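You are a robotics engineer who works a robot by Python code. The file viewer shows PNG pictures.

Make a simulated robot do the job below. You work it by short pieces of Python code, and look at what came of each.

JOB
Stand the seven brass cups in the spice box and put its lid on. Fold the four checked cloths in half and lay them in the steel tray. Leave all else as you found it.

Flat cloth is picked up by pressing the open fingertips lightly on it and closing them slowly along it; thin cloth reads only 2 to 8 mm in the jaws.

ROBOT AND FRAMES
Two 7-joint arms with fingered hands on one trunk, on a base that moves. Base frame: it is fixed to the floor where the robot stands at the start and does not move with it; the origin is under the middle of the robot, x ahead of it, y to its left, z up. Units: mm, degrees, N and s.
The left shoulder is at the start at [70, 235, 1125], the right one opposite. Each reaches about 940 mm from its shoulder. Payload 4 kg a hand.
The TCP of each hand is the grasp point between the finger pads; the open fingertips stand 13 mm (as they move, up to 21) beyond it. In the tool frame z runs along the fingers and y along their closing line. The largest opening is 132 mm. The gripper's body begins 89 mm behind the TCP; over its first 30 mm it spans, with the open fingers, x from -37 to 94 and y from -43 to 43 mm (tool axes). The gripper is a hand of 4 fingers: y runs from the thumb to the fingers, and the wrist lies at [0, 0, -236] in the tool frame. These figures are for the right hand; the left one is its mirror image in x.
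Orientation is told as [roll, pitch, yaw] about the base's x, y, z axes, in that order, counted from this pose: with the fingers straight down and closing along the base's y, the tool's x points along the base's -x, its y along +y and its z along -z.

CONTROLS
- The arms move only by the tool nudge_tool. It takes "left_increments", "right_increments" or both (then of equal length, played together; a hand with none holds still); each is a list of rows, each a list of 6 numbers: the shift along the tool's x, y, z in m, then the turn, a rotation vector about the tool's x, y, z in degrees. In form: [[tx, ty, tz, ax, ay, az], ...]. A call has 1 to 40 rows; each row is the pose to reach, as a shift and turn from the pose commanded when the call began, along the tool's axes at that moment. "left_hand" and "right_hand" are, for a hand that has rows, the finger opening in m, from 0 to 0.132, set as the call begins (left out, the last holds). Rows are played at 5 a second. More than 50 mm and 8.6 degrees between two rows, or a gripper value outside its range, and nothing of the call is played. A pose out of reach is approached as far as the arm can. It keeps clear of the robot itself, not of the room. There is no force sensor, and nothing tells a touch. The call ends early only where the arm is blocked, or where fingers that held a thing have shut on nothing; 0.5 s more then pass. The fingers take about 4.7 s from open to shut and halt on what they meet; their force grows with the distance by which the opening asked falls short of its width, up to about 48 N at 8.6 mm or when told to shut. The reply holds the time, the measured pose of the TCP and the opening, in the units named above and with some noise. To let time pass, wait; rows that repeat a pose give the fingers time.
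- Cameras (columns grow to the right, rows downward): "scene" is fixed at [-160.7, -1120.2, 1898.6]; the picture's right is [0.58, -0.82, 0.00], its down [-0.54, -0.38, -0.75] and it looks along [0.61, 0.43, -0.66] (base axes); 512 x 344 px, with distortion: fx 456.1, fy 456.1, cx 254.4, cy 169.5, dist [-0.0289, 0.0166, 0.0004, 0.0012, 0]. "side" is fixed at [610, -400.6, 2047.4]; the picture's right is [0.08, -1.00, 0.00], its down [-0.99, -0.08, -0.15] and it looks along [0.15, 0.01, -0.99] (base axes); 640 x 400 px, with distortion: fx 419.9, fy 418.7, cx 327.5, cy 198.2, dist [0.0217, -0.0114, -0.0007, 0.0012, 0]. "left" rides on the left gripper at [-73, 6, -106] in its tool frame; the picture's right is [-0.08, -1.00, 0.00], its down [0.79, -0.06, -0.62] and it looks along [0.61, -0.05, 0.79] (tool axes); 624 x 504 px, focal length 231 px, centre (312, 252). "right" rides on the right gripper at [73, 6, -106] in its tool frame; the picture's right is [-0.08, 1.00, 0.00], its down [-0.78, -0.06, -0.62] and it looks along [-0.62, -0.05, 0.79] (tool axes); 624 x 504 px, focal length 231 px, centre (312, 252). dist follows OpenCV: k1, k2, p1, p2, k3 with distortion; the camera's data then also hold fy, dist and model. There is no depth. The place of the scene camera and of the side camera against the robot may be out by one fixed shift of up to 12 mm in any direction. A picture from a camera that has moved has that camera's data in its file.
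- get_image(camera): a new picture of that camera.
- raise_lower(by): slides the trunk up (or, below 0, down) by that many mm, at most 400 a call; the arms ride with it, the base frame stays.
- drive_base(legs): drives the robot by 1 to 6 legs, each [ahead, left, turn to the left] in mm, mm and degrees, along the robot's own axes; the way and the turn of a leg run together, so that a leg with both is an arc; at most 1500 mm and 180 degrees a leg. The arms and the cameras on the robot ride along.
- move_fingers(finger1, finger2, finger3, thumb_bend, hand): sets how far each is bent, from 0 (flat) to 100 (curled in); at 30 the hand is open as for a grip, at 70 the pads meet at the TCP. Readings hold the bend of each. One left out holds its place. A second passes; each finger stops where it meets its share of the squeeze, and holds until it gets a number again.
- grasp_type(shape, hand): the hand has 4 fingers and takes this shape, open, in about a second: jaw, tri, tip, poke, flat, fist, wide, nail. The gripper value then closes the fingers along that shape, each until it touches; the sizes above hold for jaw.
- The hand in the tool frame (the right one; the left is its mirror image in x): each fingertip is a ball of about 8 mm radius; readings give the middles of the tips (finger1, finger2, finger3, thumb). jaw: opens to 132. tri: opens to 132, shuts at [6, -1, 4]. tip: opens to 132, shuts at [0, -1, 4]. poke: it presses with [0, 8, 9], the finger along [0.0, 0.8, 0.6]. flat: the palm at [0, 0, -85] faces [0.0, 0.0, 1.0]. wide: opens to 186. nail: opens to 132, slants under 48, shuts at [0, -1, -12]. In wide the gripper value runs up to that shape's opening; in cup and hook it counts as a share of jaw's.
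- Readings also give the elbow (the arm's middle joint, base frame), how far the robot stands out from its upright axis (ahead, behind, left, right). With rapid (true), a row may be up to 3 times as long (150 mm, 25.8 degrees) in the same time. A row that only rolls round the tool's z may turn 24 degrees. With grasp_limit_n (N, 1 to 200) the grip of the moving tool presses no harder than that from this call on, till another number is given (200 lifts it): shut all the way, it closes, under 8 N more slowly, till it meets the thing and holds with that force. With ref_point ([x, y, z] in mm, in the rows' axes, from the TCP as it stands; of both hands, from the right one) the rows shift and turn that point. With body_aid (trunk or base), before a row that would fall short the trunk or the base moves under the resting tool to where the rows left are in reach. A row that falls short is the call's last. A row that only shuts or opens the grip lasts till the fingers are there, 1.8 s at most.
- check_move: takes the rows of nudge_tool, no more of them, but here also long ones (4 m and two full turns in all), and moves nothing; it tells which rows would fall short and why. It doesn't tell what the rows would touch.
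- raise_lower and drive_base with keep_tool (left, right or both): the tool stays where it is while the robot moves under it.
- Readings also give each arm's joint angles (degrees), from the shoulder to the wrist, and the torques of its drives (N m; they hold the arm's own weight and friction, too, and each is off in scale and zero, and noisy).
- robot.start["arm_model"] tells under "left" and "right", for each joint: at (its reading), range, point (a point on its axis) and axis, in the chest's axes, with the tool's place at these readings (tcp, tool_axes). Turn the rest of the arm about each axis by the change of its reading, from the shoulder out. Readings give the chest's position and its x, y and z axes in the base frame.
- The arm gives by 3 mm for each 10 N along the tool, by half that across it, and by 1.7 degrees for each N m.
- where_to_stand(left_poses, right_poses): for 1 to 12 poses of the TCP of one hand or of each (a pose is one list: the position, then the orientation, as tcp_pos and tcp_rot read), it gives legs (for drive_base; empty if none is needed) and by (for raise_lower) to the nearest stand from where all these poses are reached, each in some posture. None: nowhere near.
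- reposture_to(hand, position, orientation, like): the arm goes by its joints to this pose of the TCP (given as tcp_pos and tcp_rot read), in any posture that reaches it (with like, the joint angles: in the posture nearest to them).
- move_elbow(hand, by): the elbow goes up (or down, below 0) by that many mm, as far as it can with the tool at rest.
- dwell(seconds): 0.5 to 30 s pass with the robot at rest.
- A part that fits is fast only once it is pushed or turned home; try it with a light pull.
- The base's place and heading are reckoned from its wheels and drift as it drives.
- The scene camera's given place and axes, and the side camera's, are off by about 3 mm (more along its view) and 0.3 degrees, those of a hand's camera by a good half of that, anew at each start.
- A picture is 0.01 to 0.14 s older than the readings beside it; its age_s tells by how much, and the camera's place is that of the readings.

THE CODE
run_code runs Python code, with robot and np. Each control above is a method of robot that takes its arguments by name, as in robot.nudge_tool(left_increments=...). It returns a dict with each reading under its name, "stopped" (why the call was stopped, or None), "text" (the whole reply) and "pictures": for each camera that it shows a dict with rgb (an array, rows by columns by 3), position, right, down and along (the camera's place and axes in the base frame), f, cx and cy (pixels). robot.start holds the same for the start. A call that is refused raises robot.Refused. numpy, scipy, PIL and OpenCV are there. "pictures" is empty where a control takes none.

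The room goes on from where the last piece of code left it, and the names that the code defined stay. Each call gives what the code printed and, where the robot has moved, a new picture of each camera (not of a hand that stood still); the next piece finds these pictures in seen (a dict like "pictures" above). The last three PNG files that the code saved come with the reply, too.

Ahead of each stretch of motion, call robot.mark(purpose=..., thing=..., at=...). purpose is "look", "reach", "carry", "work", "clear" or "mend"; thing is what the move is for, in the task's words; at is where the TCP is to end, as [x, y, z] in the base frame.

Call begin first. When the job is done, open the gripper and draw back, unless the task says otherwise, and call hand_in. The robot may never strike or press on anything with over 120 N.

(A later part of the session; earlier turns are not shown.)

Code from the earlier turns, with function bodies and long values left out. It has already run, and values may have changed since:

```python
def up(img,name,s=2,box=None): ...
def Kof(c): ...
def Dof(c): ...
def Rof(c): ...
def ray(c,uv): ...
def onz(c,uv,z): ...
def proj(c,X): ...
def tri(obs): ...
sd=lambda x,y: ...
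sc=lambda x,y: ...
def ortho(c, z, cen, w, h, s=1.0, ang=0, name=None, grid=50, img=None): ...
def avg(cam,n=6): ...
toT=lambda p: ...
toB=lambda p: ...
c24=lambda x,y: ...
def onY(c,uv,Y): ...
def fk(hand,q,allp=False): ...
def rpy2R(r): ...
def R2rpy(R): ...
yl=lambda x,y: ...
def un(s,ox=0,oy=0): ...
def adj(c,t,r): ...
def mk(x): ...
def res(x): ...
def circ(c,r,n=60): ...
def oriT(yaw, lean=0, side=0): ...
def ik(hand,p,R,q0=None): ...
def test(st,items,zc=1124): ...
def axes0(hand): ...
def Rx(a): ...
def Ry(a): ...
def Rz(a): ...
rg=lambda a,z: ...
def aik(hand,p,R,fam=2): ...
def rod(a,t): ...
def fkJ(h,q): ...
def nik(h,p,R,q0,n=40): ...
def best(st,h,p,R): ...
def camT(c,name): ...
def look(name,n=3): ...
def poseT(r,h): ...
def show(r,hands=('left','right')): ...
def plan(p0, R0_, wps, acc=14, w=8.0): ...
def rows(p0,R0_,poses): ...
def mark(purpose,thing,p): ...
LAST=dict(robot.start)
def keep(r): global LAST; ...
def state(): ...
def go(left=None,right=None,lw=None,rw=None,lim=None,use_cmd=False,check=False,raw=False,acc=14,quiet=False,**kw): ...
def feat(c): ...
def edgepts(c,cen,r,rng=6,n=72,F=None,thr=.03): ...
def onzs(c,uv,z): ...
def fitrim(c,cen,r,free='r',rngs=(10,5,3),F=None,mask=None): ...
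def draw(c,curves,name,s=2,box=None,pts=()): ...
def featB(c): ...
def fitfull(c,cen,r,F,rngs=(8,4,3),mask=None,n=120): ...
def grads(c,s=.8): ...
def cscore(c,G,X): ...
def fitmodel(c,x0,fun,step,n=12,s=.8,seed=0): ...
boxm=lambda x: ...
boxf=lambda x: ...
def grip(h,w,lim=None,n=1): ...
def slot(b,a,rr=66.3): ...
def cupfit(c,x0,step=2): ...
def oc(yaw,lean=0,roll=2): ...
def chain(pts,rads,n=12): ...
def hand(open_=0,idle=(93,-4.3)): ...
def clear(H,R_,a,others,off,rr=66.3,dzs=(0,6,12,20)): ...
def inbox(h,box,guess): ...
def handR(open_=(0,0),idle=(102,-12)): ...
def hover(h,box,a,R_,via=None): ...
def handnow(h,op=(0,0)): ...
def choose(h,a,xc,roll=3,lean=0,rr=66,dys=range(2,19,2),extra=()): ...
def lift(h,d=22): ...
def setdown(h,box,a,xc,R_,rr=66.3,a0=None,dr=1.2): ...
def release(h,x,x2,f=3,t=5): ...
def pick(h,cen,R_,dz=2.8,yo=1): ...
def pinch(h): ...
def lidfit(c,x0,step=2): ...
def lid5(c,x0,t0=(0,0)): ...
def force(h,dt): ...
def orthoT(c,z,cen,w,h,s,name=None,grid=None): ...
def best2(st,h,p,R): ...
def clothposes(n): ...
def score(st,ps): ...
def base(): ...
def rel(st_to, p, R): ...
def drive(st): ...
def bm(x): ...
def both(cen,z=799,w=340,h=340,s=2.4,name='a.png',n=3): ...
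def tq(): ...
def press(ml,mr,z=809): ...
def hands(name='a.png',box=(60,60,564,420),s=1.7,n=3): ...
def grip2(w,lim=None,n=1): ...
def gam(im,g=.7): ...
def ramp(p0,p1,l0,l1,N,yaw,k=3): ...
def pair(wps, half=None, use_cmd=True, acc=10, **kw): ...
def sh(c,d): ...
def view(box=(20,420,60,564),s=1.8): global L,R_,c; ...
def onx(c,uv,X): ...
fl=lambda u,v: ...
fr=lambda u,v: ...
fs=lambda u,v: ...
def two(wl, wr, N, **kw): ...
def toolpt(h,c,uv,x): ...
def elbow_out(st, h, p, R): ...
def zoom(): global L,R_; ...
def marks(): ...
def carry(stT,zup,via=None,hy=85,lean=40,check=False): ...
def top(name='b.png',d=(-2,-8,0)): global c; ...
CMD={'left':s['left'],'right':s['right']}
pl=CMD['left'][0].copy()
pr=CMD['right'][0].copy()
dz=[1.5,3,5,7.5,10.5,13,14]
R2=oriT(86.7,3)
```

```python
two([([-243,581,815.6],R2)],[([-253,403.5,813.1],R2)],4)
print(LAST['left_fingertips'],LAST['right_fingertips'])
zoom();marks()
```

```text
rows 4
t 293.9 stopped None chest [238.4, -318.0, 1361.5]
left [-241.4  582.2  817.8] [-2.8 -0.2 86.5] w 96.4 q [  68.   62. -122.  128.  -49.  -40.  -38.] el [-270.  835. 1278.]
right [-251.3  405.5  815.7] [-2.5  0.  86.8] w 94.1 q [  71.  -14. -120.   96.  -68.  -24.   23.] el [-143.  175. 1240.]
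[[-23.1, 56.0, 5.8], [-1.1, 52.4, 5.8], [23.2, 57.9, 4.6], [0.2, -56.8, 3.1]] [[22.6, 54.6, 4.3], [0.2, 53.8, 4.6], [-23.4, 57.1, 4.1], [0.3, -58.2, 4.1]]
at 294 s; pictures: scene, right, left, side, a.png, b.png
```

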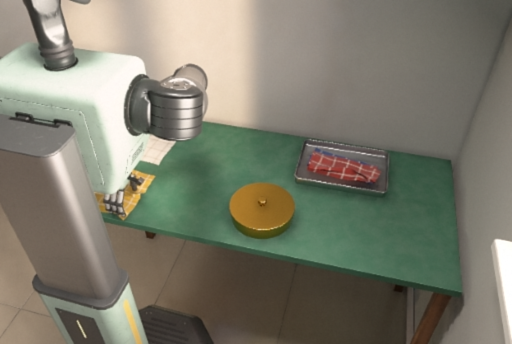

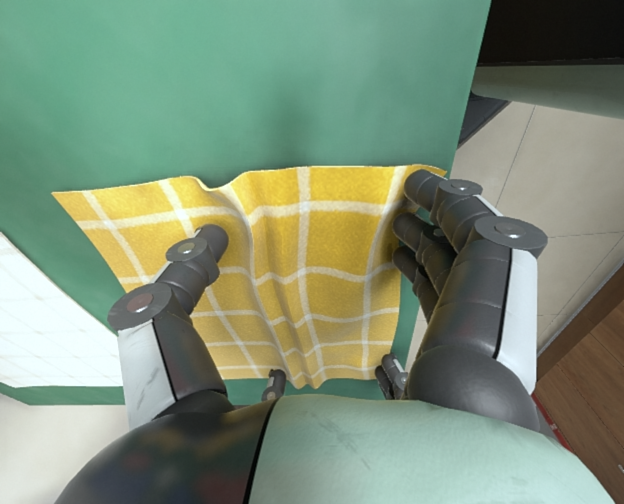

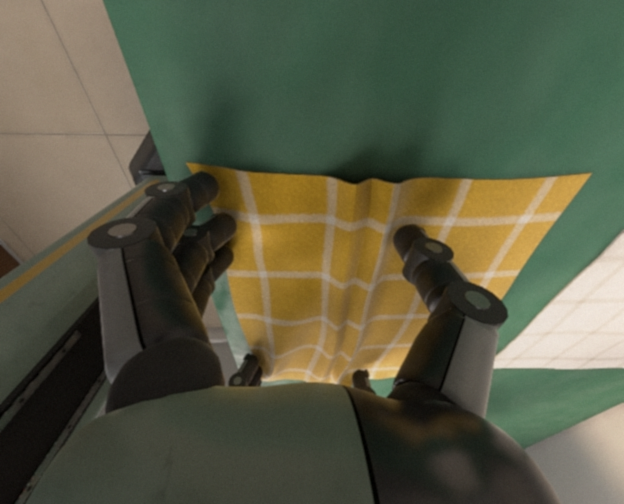

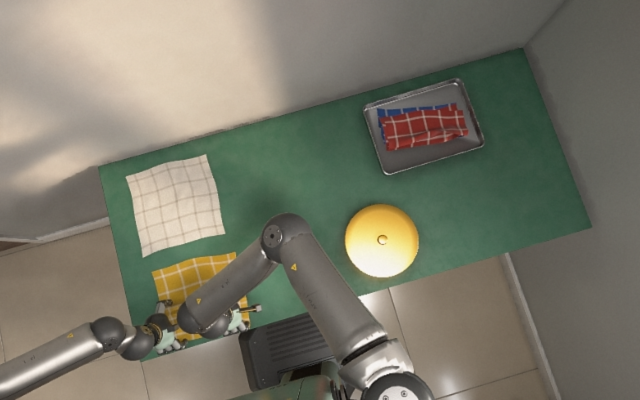

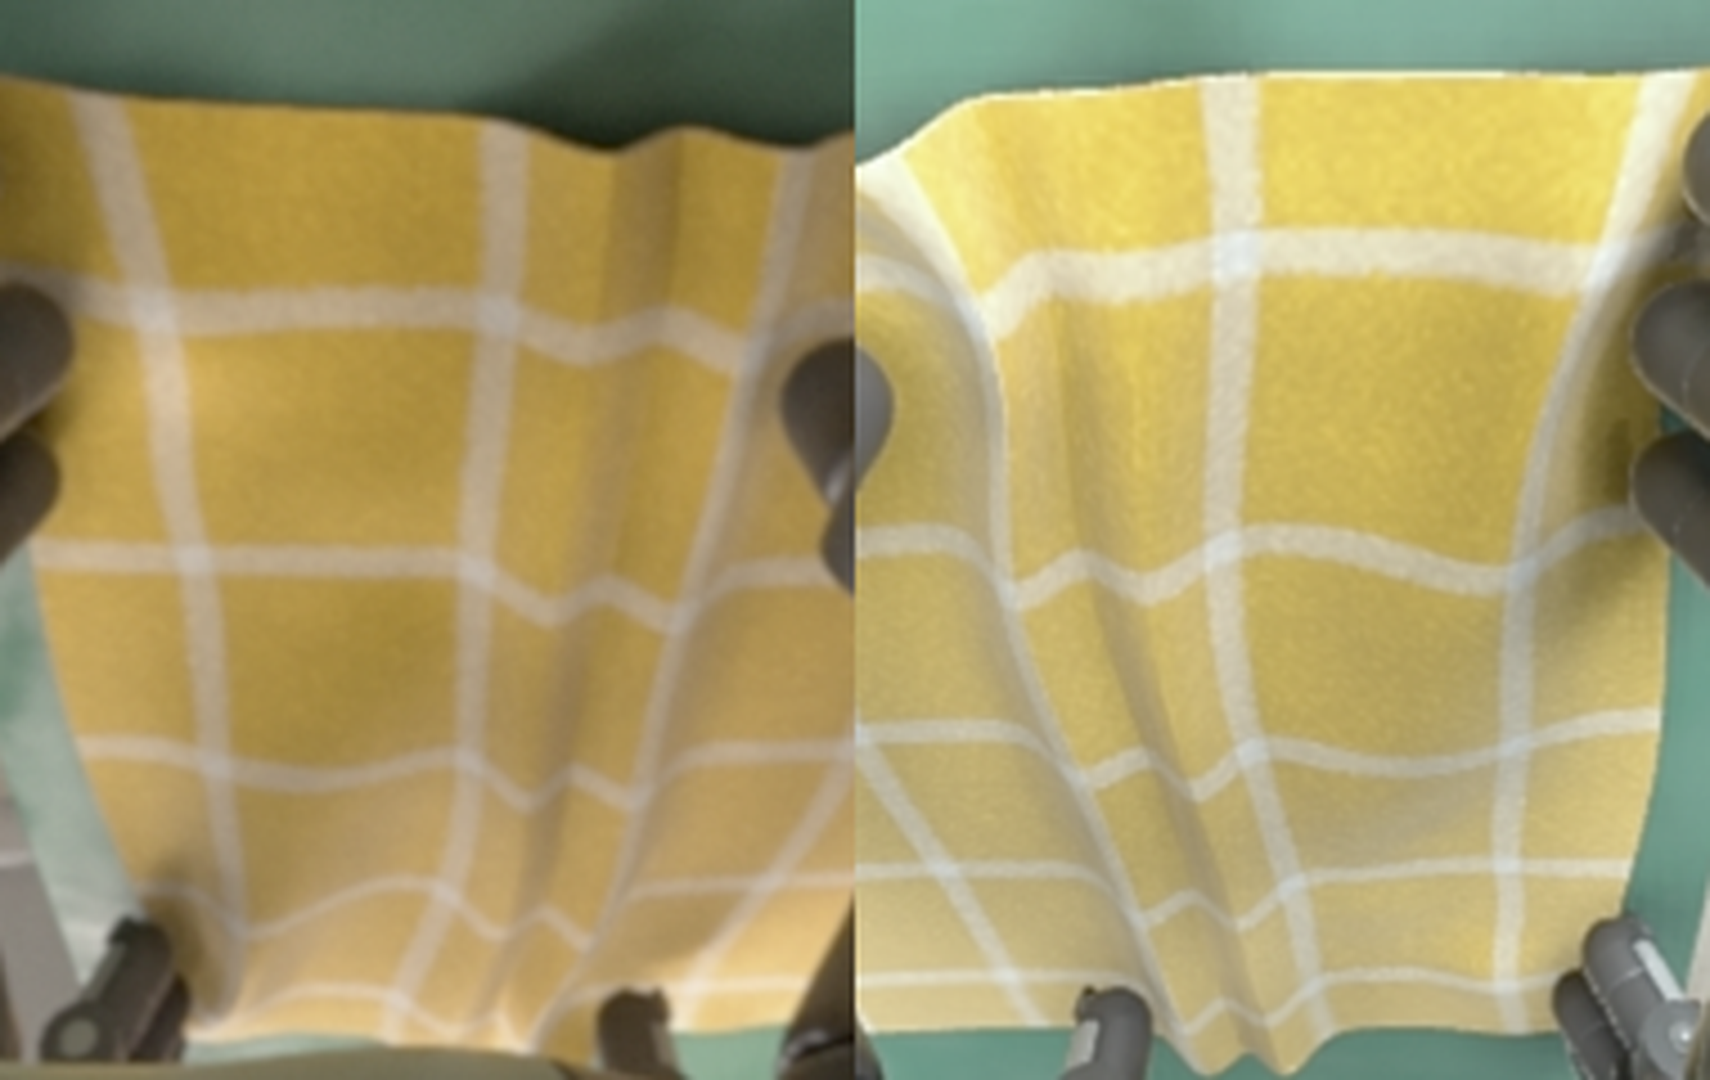

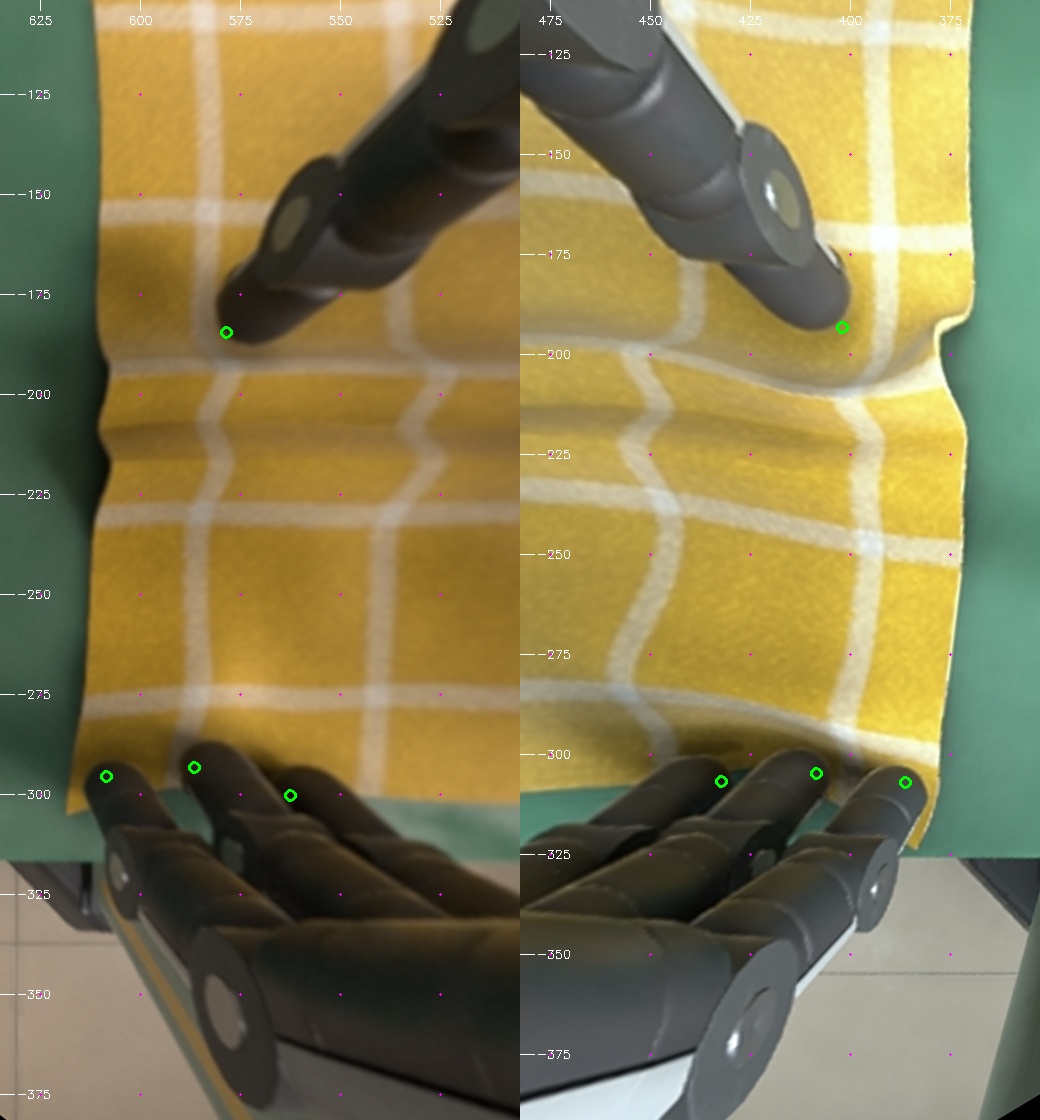

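```python
mark('reach','yellow checked cloth',[-213,404,813])
RL=oriT(88.5,-6);RR=oriT(85,-6)
two([([-240,581,830],R2),([-226,579,836],oriT(87.5,0)),([-208,577,836],oriT(88,-4)),([-198.5,576,831],RL)],[([-250,403.5,828],R2),([-238,404,834],oriT(86,0)),([-222,404,834],oriT(85.5,-4)),([-213,404,829],RR)],14,lw=20,rw=17)
print(LAST['left_fingertips'],LAST['right_fingertips'])
zoom();marks()
```

```text
rows 14
t 297.3 stopped None chest [238.1, -317.4, 1361.3]
left [-198.6  577.9  831. ] [ 5.9  0.4 88.7] w 20.5 q [  74.   56. -117.  119.  -60.  -22.  -32.] el [-235.  813. 1288.]
right [-213.1  406.1  829.2] [ 6.   0.9 85.4] w 17.5 q [  73.   -9. -115.   90.  -67.  -11.   13.] el [-132.  152. 1251.]
[[-22.6, 17.9, 4.3], [0.4, 17.8, 5.4], [22.9, 18.0, 4.6], [0.1, -20.1, 2.5]] [[23.4, 15.8, 4.0], [0.4, 16.0, 4.6], [-22.5, 16.0, 4.8], [-0.5, -17.8, 3.3]]
at 297 s; pictures: scene, right, left, side, a.png, b.png
```

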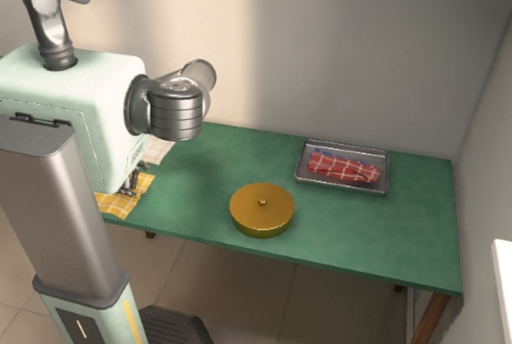

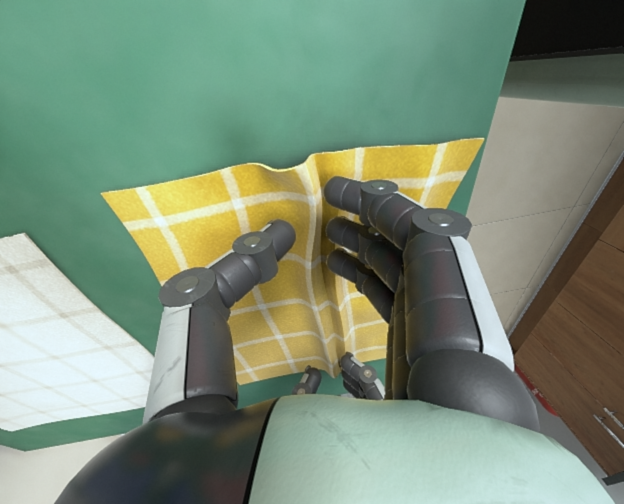

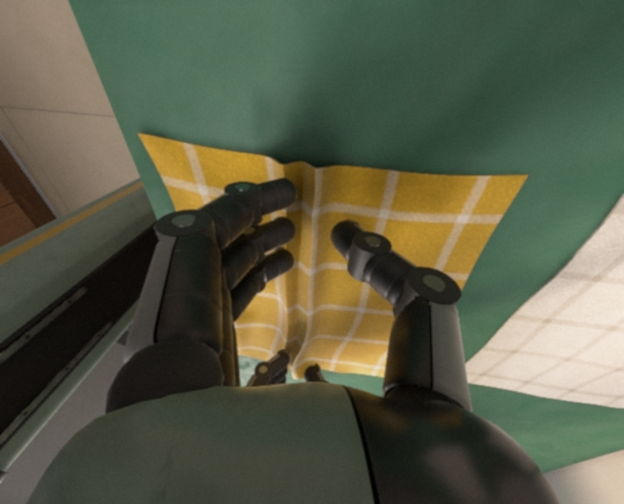

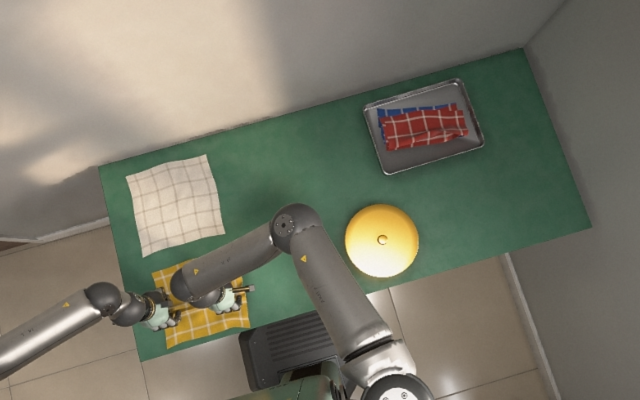

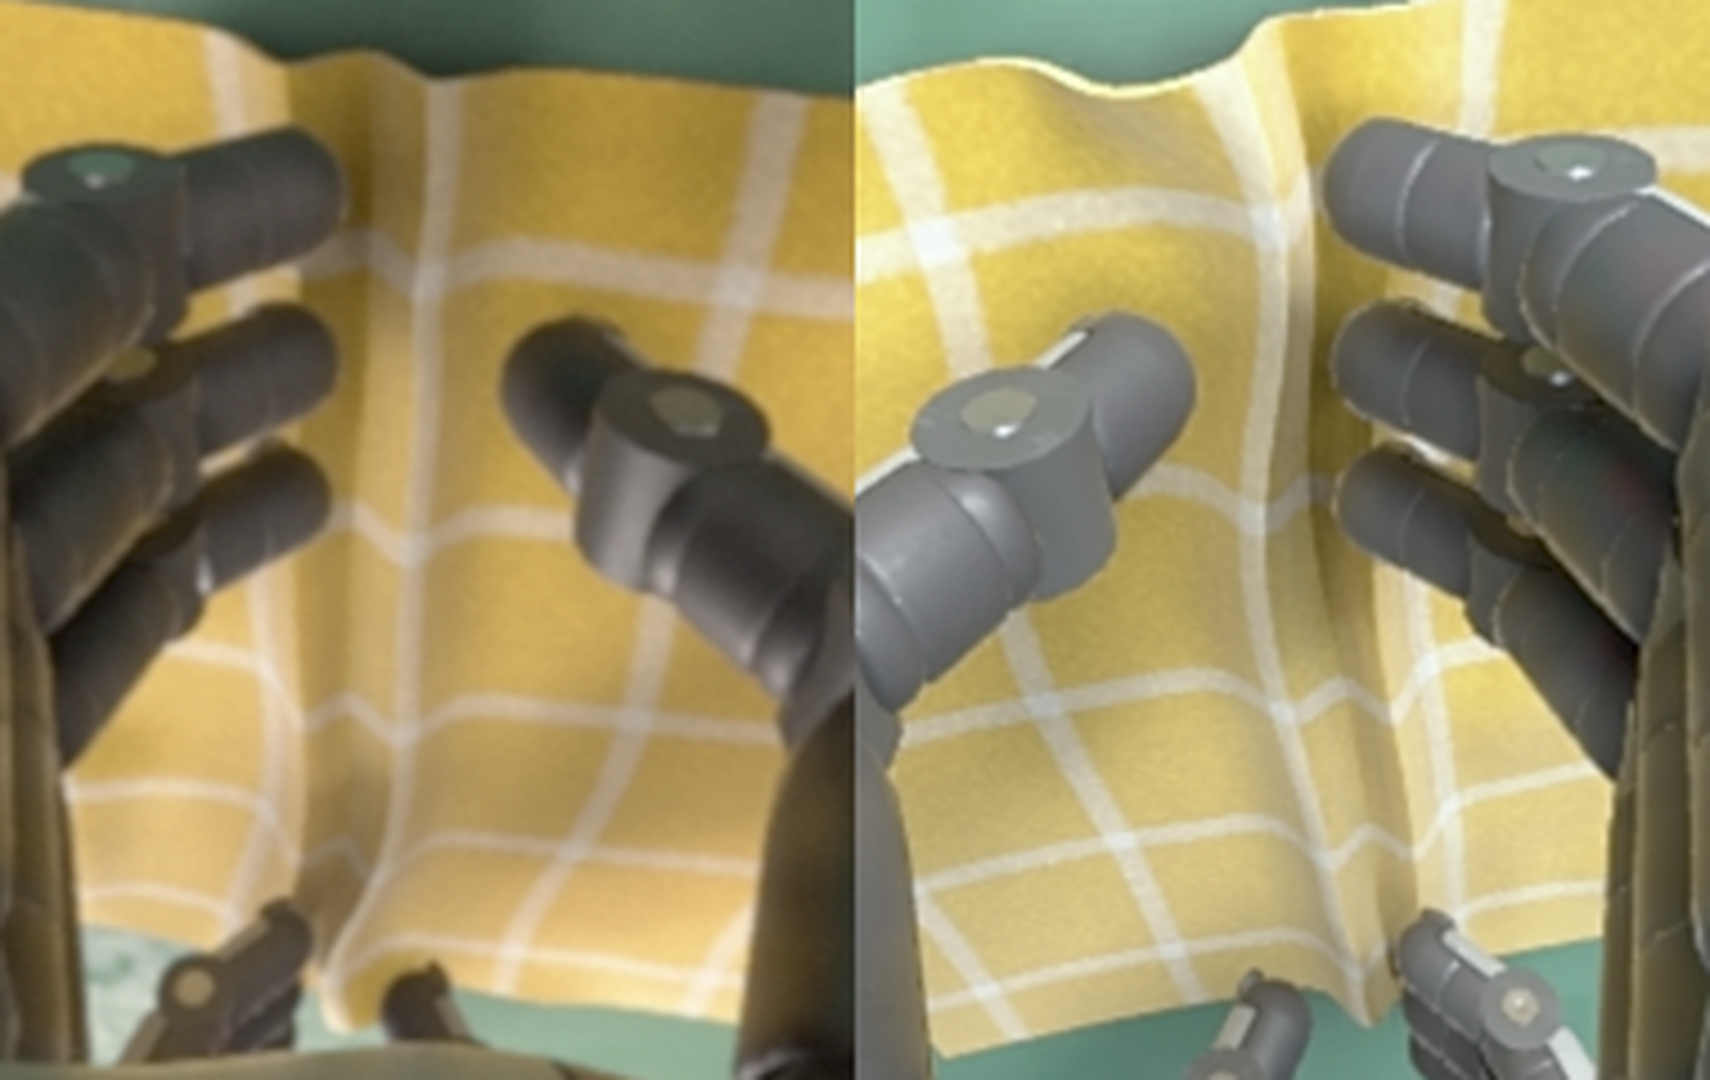

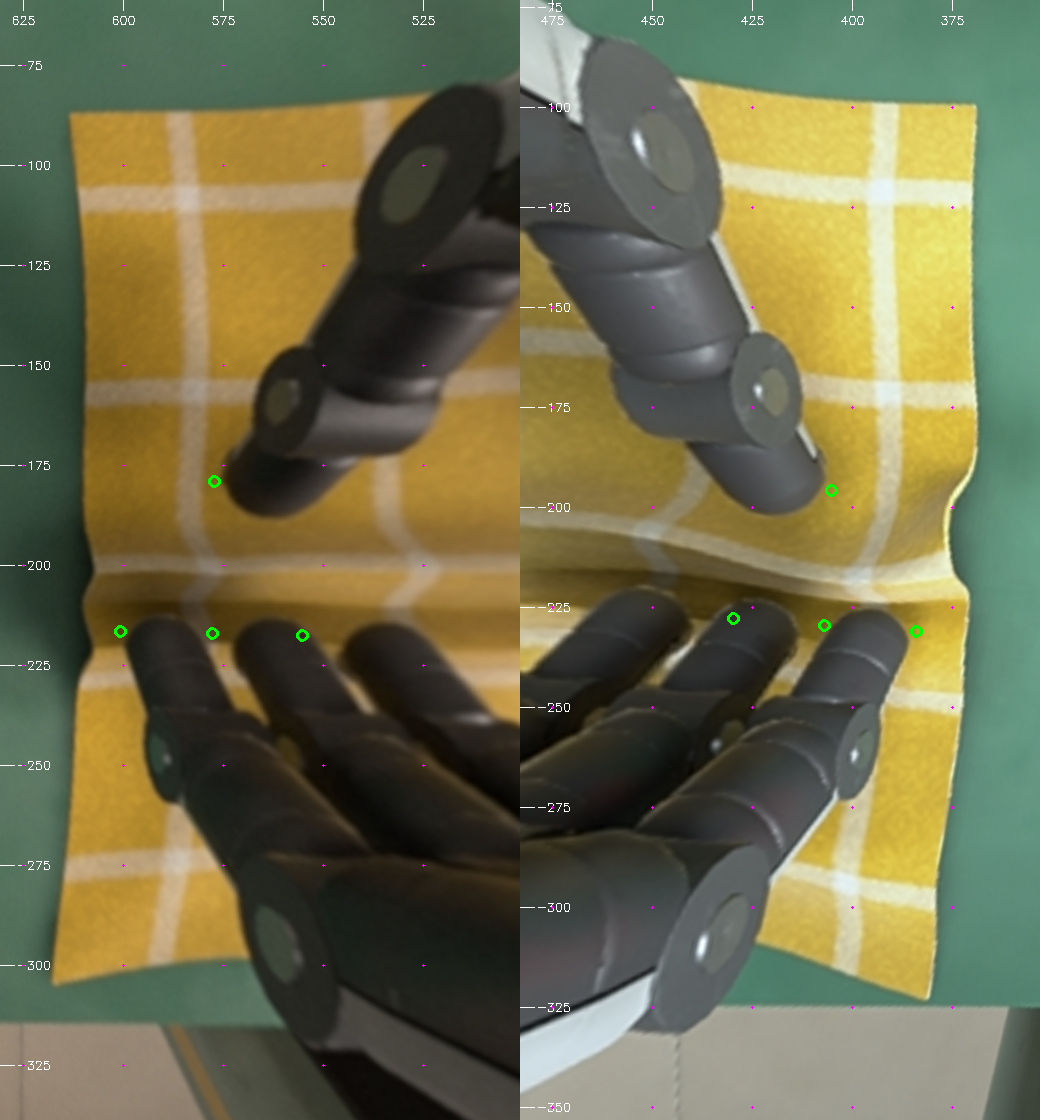

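```python
two([([-198,577,813.3],RL)],[([-215,404,810.8],RR)],4)
print(LAST['left_fingertips'],LAST['right_fingertips'])
zoom();marks()
```

```text
rows 4
t 298.4 stopped None chest [237.6, -318.4, 1361.9]
left [-196.8  578.8  816.9] [ 5.5  0.4 88.8] w 21.1 q [  72.   56. -117.  117.  -58.  -22.  -34.] el [-234.  811. 1280.]
right [-214.3  406.2  814.4] [ 5.7  0.8 85.2] w 17.8 q [  72.  -10. -116.   88.  -66.  -12.   12.] el [-137.  155. 1243.]
[[-22.6, 17.9, 4.3], [0.4, 17.8, 5.4], [22.9, 18.0, 4.6], [-0.2, -18.1, 2.7]] [[23.4, 15.8, 4.0], [0.4, 16.0, 4.6], [-22.5, 16.0, 4.8], [-0.5, -17.8, 3.3]]
at 298 s; pictures: scene, right, left, side, a.png, b.png
```

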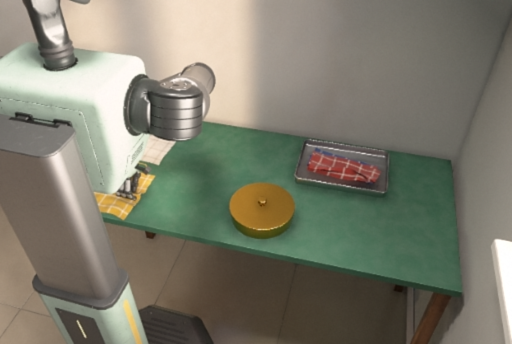

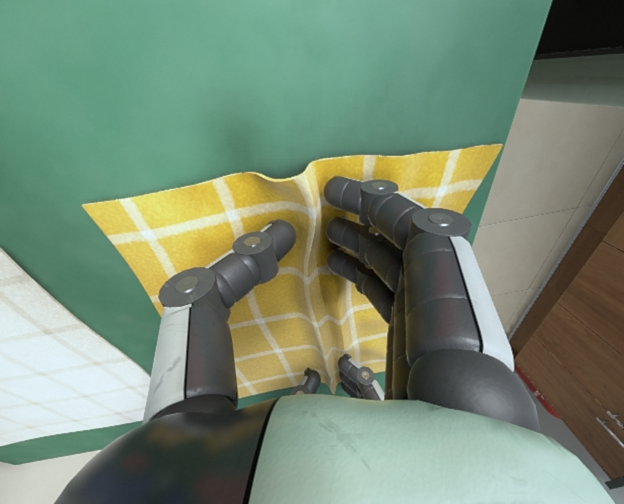

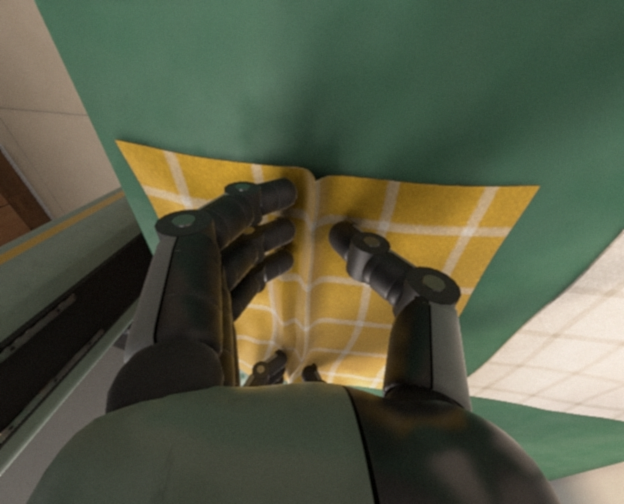

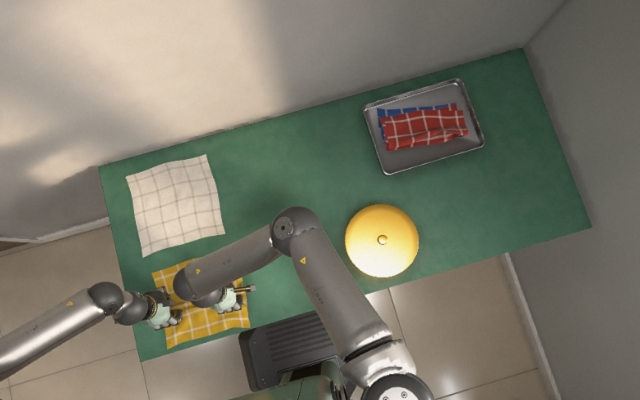

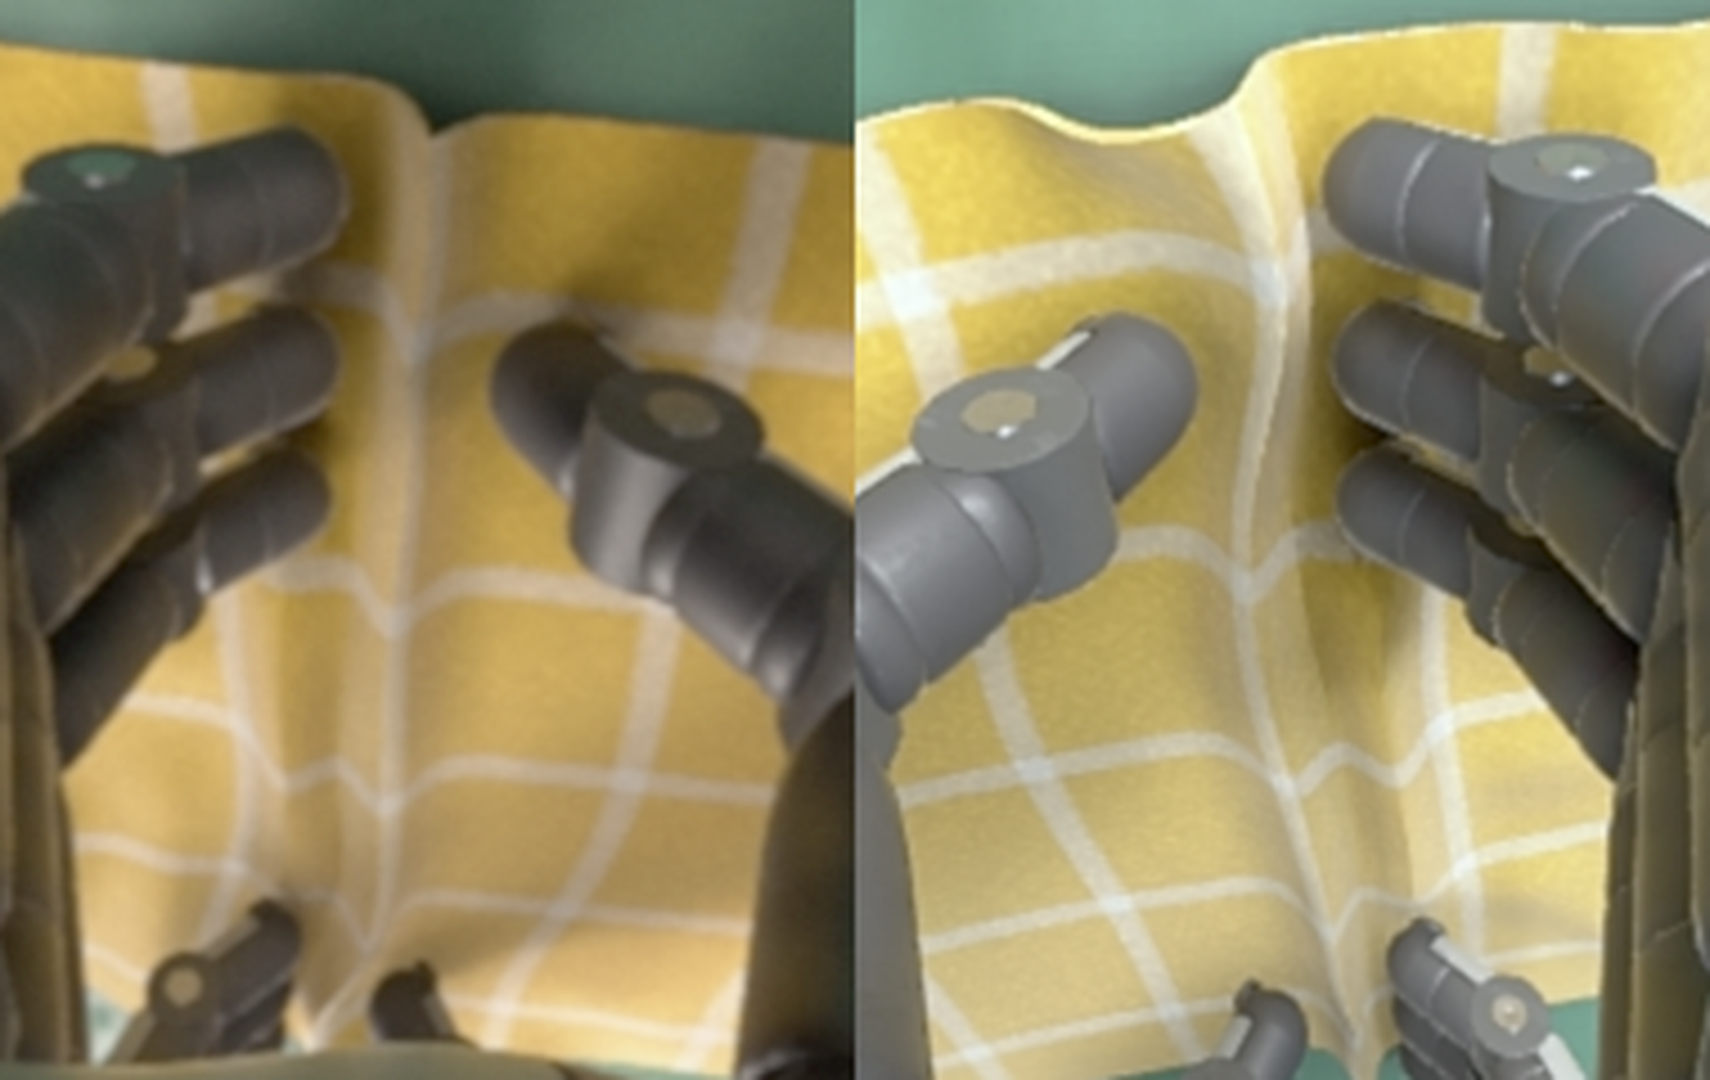

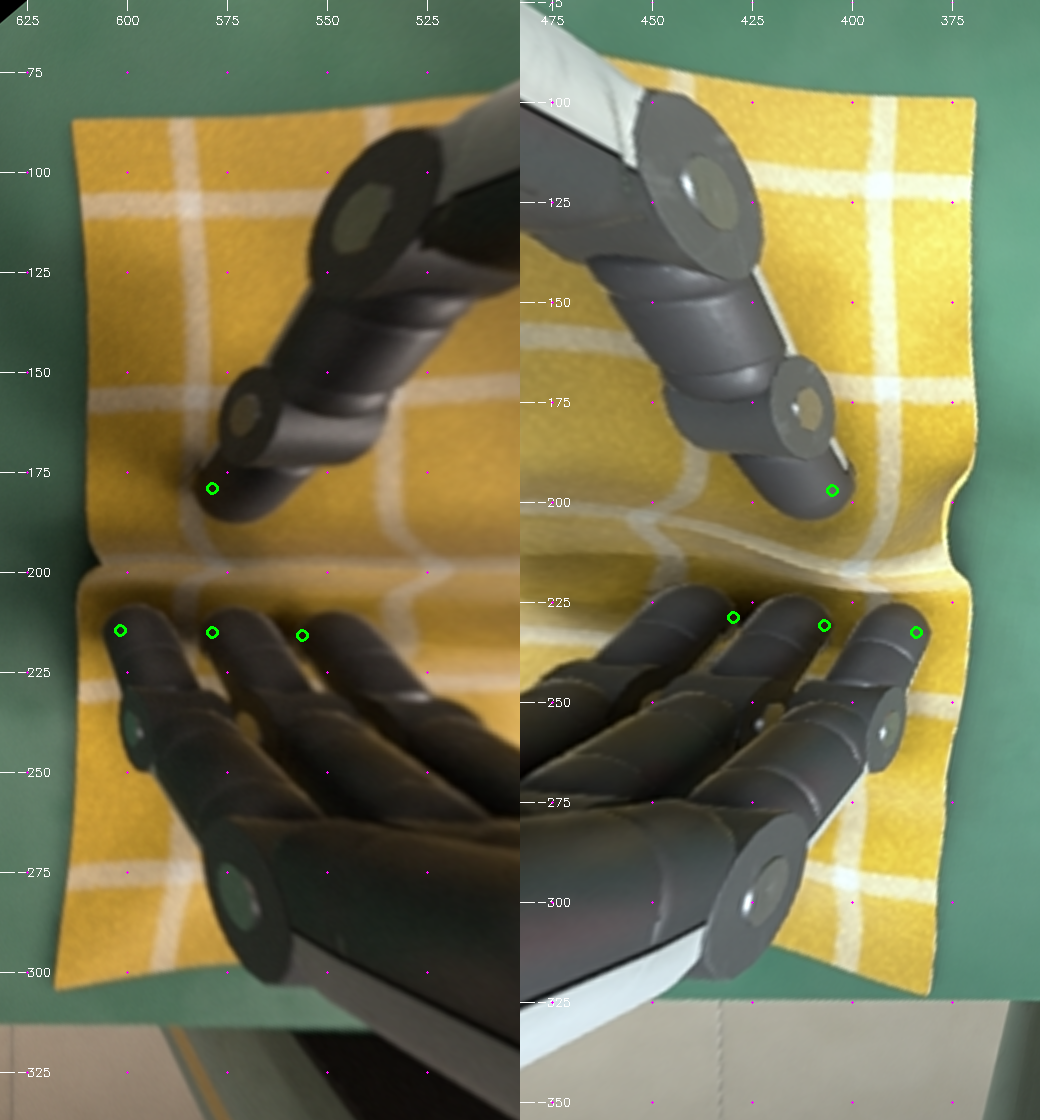

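```python
mark('work','yellow checked cloth',[-215,404,813])
pl=CMD['left'][0].copy();pr=CMD['right'][0].copy()
go(left=[(pl+[0,0,-1],RL)]*4,right=[(pr+[0,0,-1],RR)]*4,raw=True,use_cmd=True,lw=0,rw=0,lim=15)
print(LAST['left_fingertips'],LAST['right_fingertips'])
zoom();marks()
```

```text
rows 4
t 299.6 stopped None chest [237.4, -318.9, 1361.5]
left [-196.3  578.7  816.1] [ 5.2  0.3 88.8] w 8.2 q [  72.   56. -117.  117.  -58.  -23.  -34.] el [-235.  811. 1280.]
right [-214.1  406.2  814.1] [ 5.4  1.  85.2] w 3.0 q [  72.  -10. -116.   88.  -66.  -12.   12.] el [-136.  156. 1242.]
[[-23.0, 4.6, 4.6], [-0.1, 3.4, 5.7], [22.5, 6.6, 5.6], [-0.1, -18.9, 2.6]] [[23.3, 1.2, 6.3], [0.1, 3.1, 5.5], [-23.0, 2.8, 5.1], [-0.5, -17.8, 3.3]]
at 301 s; pictures: scene, right, left, side, a.png, b.png
```

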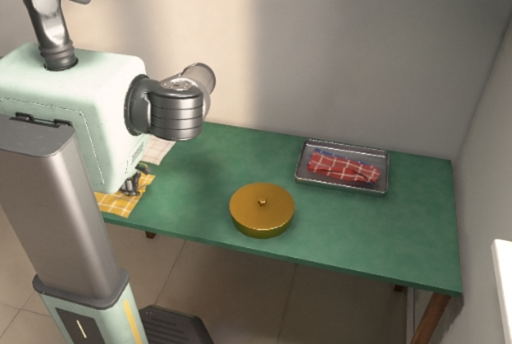

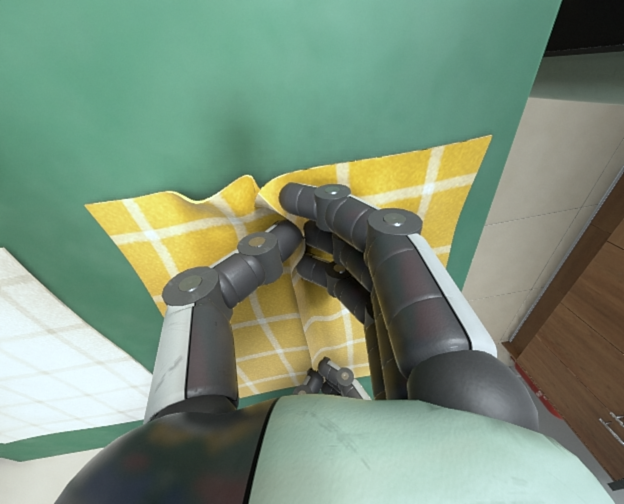

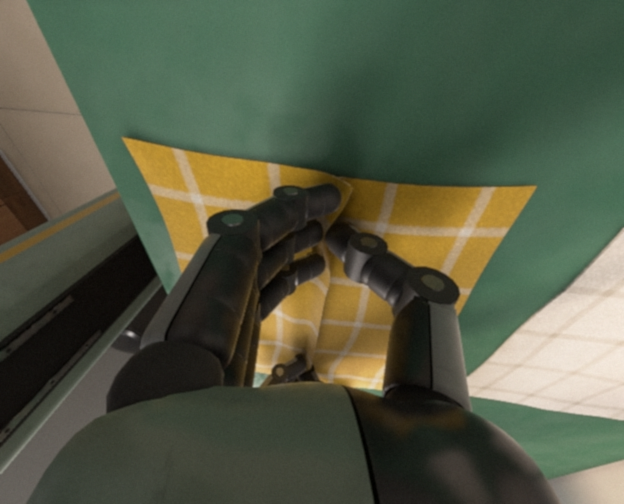

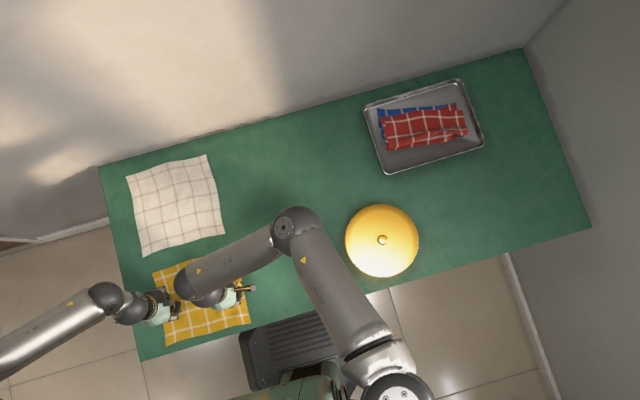

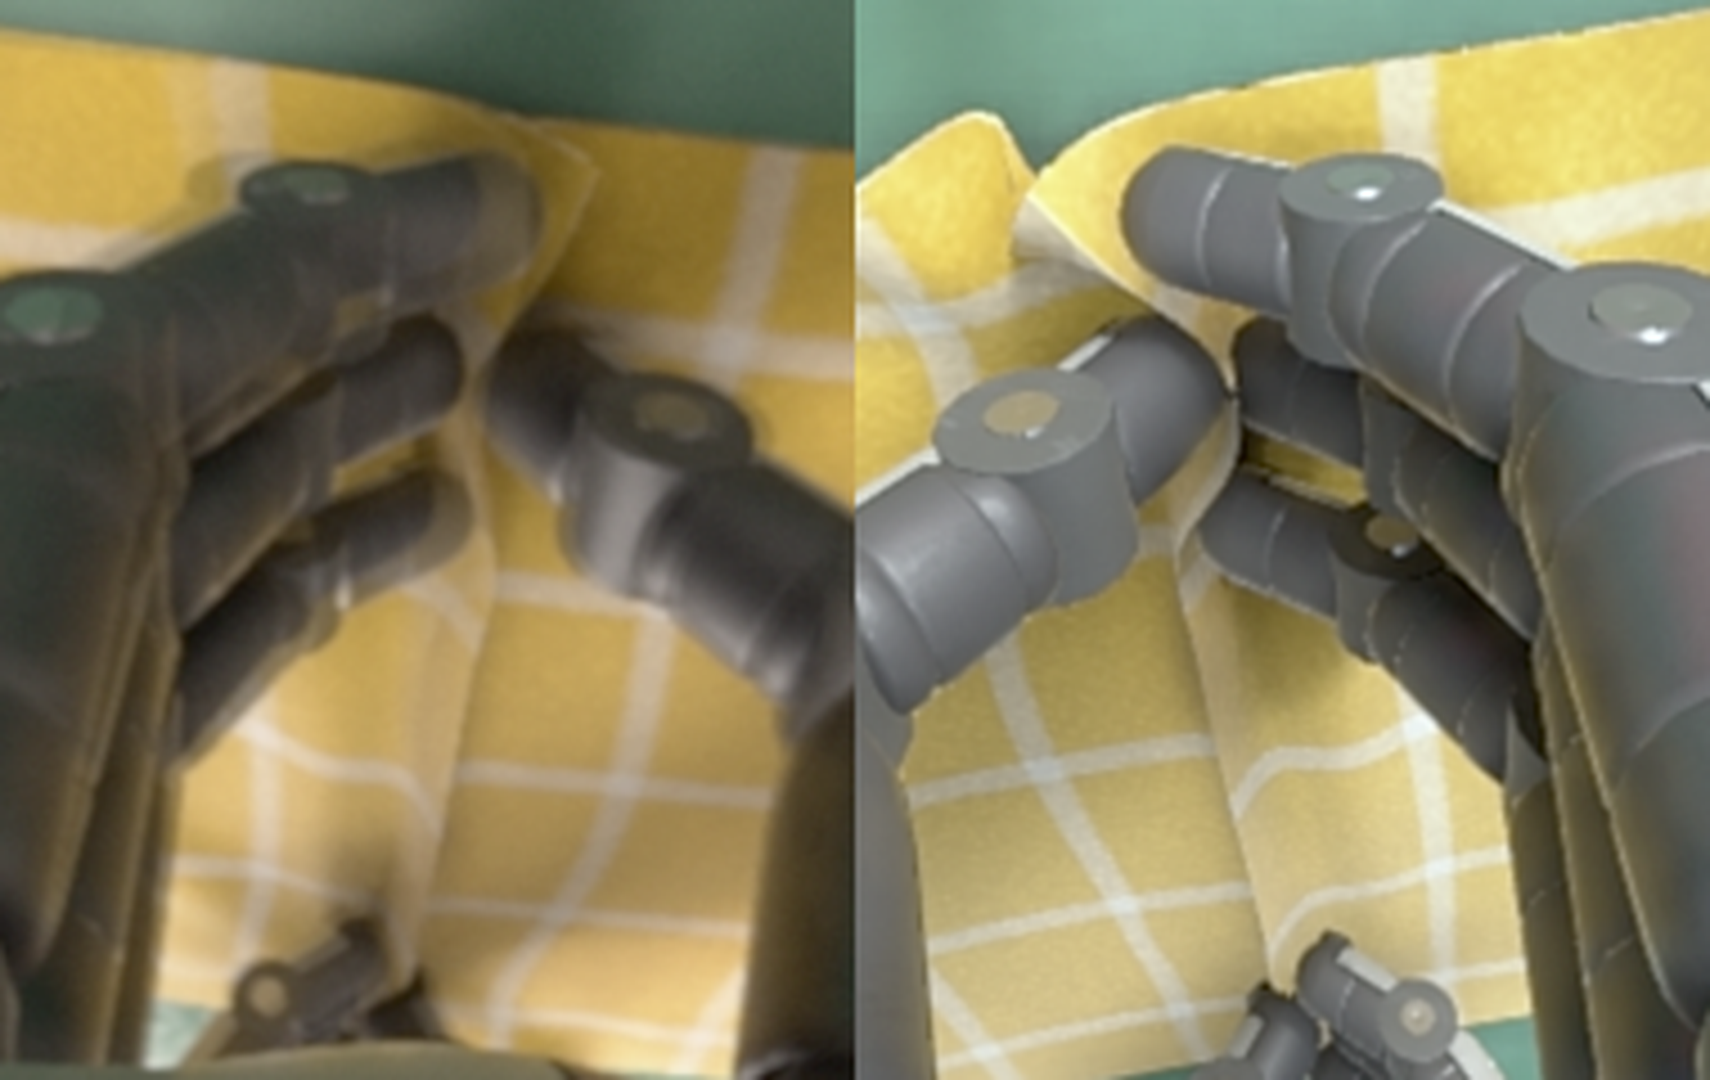

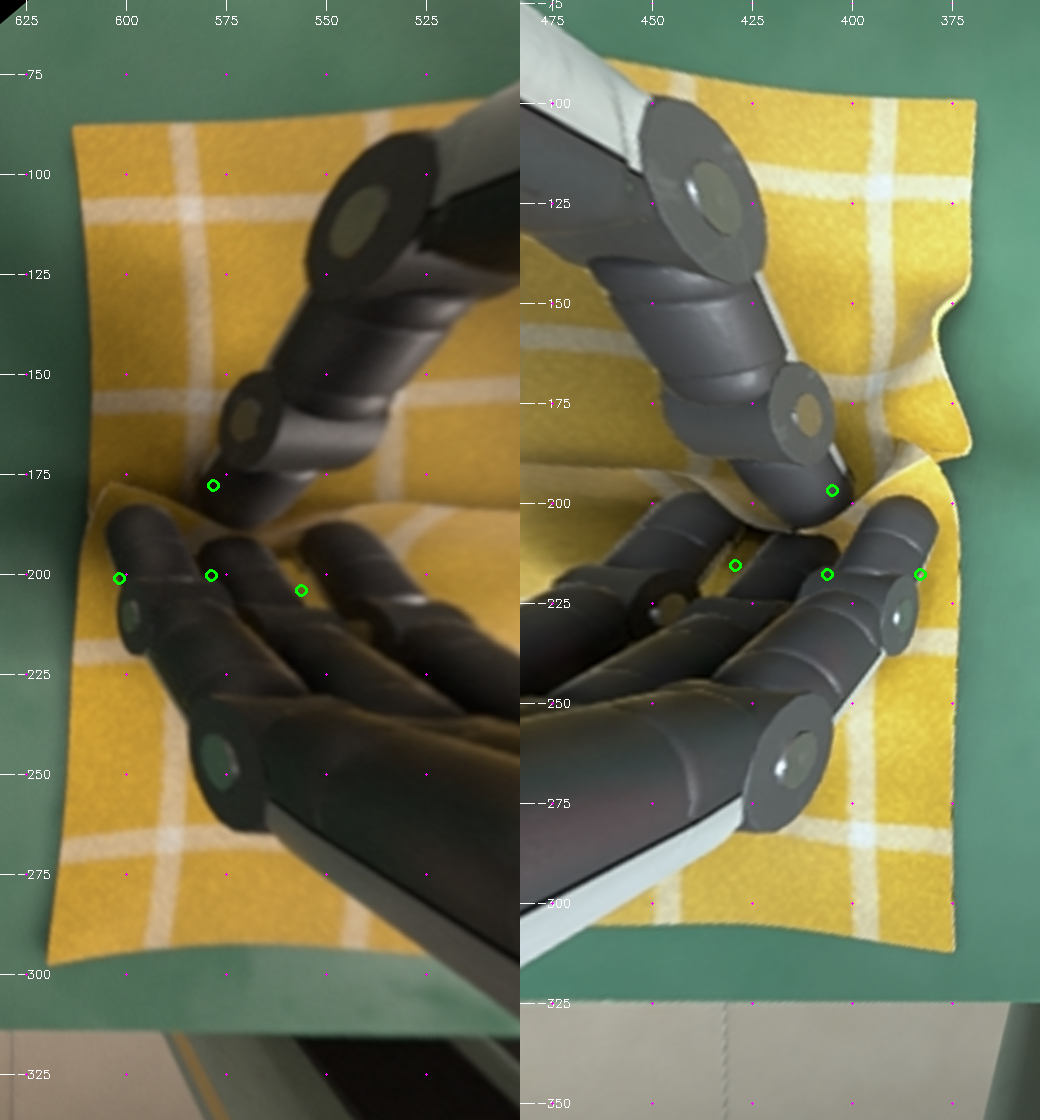

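```python
mark('work','yellow checked cloth',[-213,404,846])
pl=CMD['left'][0].copy();pr=CMD['right'][0].copy()
dz=[2,4,6,8,11,15,21,28,34,37]
go(left=[(pl+[0,0,d],RL) for d in dz],right=[(pr+[d*.1,0,d],RR) for d in dz],raw=True,use_cmd=True)
print(LAST['left_fingertips'],LAST['right_fingertips'])
zoom();marks()
```

```text
rows 10
t 303.0 stopped None chest [238.2, -317.4, 1360.5]
left [-198.8  579.3  849.2] [ 5.9  0.5 88.6] w 2.3 q [  76.   58. -117.  122.  -62.  -20.  -30.] el [-237.  818. 1298.]
right [-211.1  406.3  847.4] [ 5.9  0.7 85.2] w 0.7 q [  76.   -9. -114.   92.  -68.   -9.   15.] el [-127.  151. 1264.]
[[-23.3, -6.9, 1.9], [0.7, 2.6, 6.2], [22.9, -4.0, 2.3], [0.5, -15.2, 1.3]] [[22.9, -7.6, 1.5], [-0.1, 3.5, 6.0], [-22.8, -4.5, 2.9], [-0.3, -11.9, 2.2]]
at 303 s; pictures: scene, right, left, side, a.png, b.png
```

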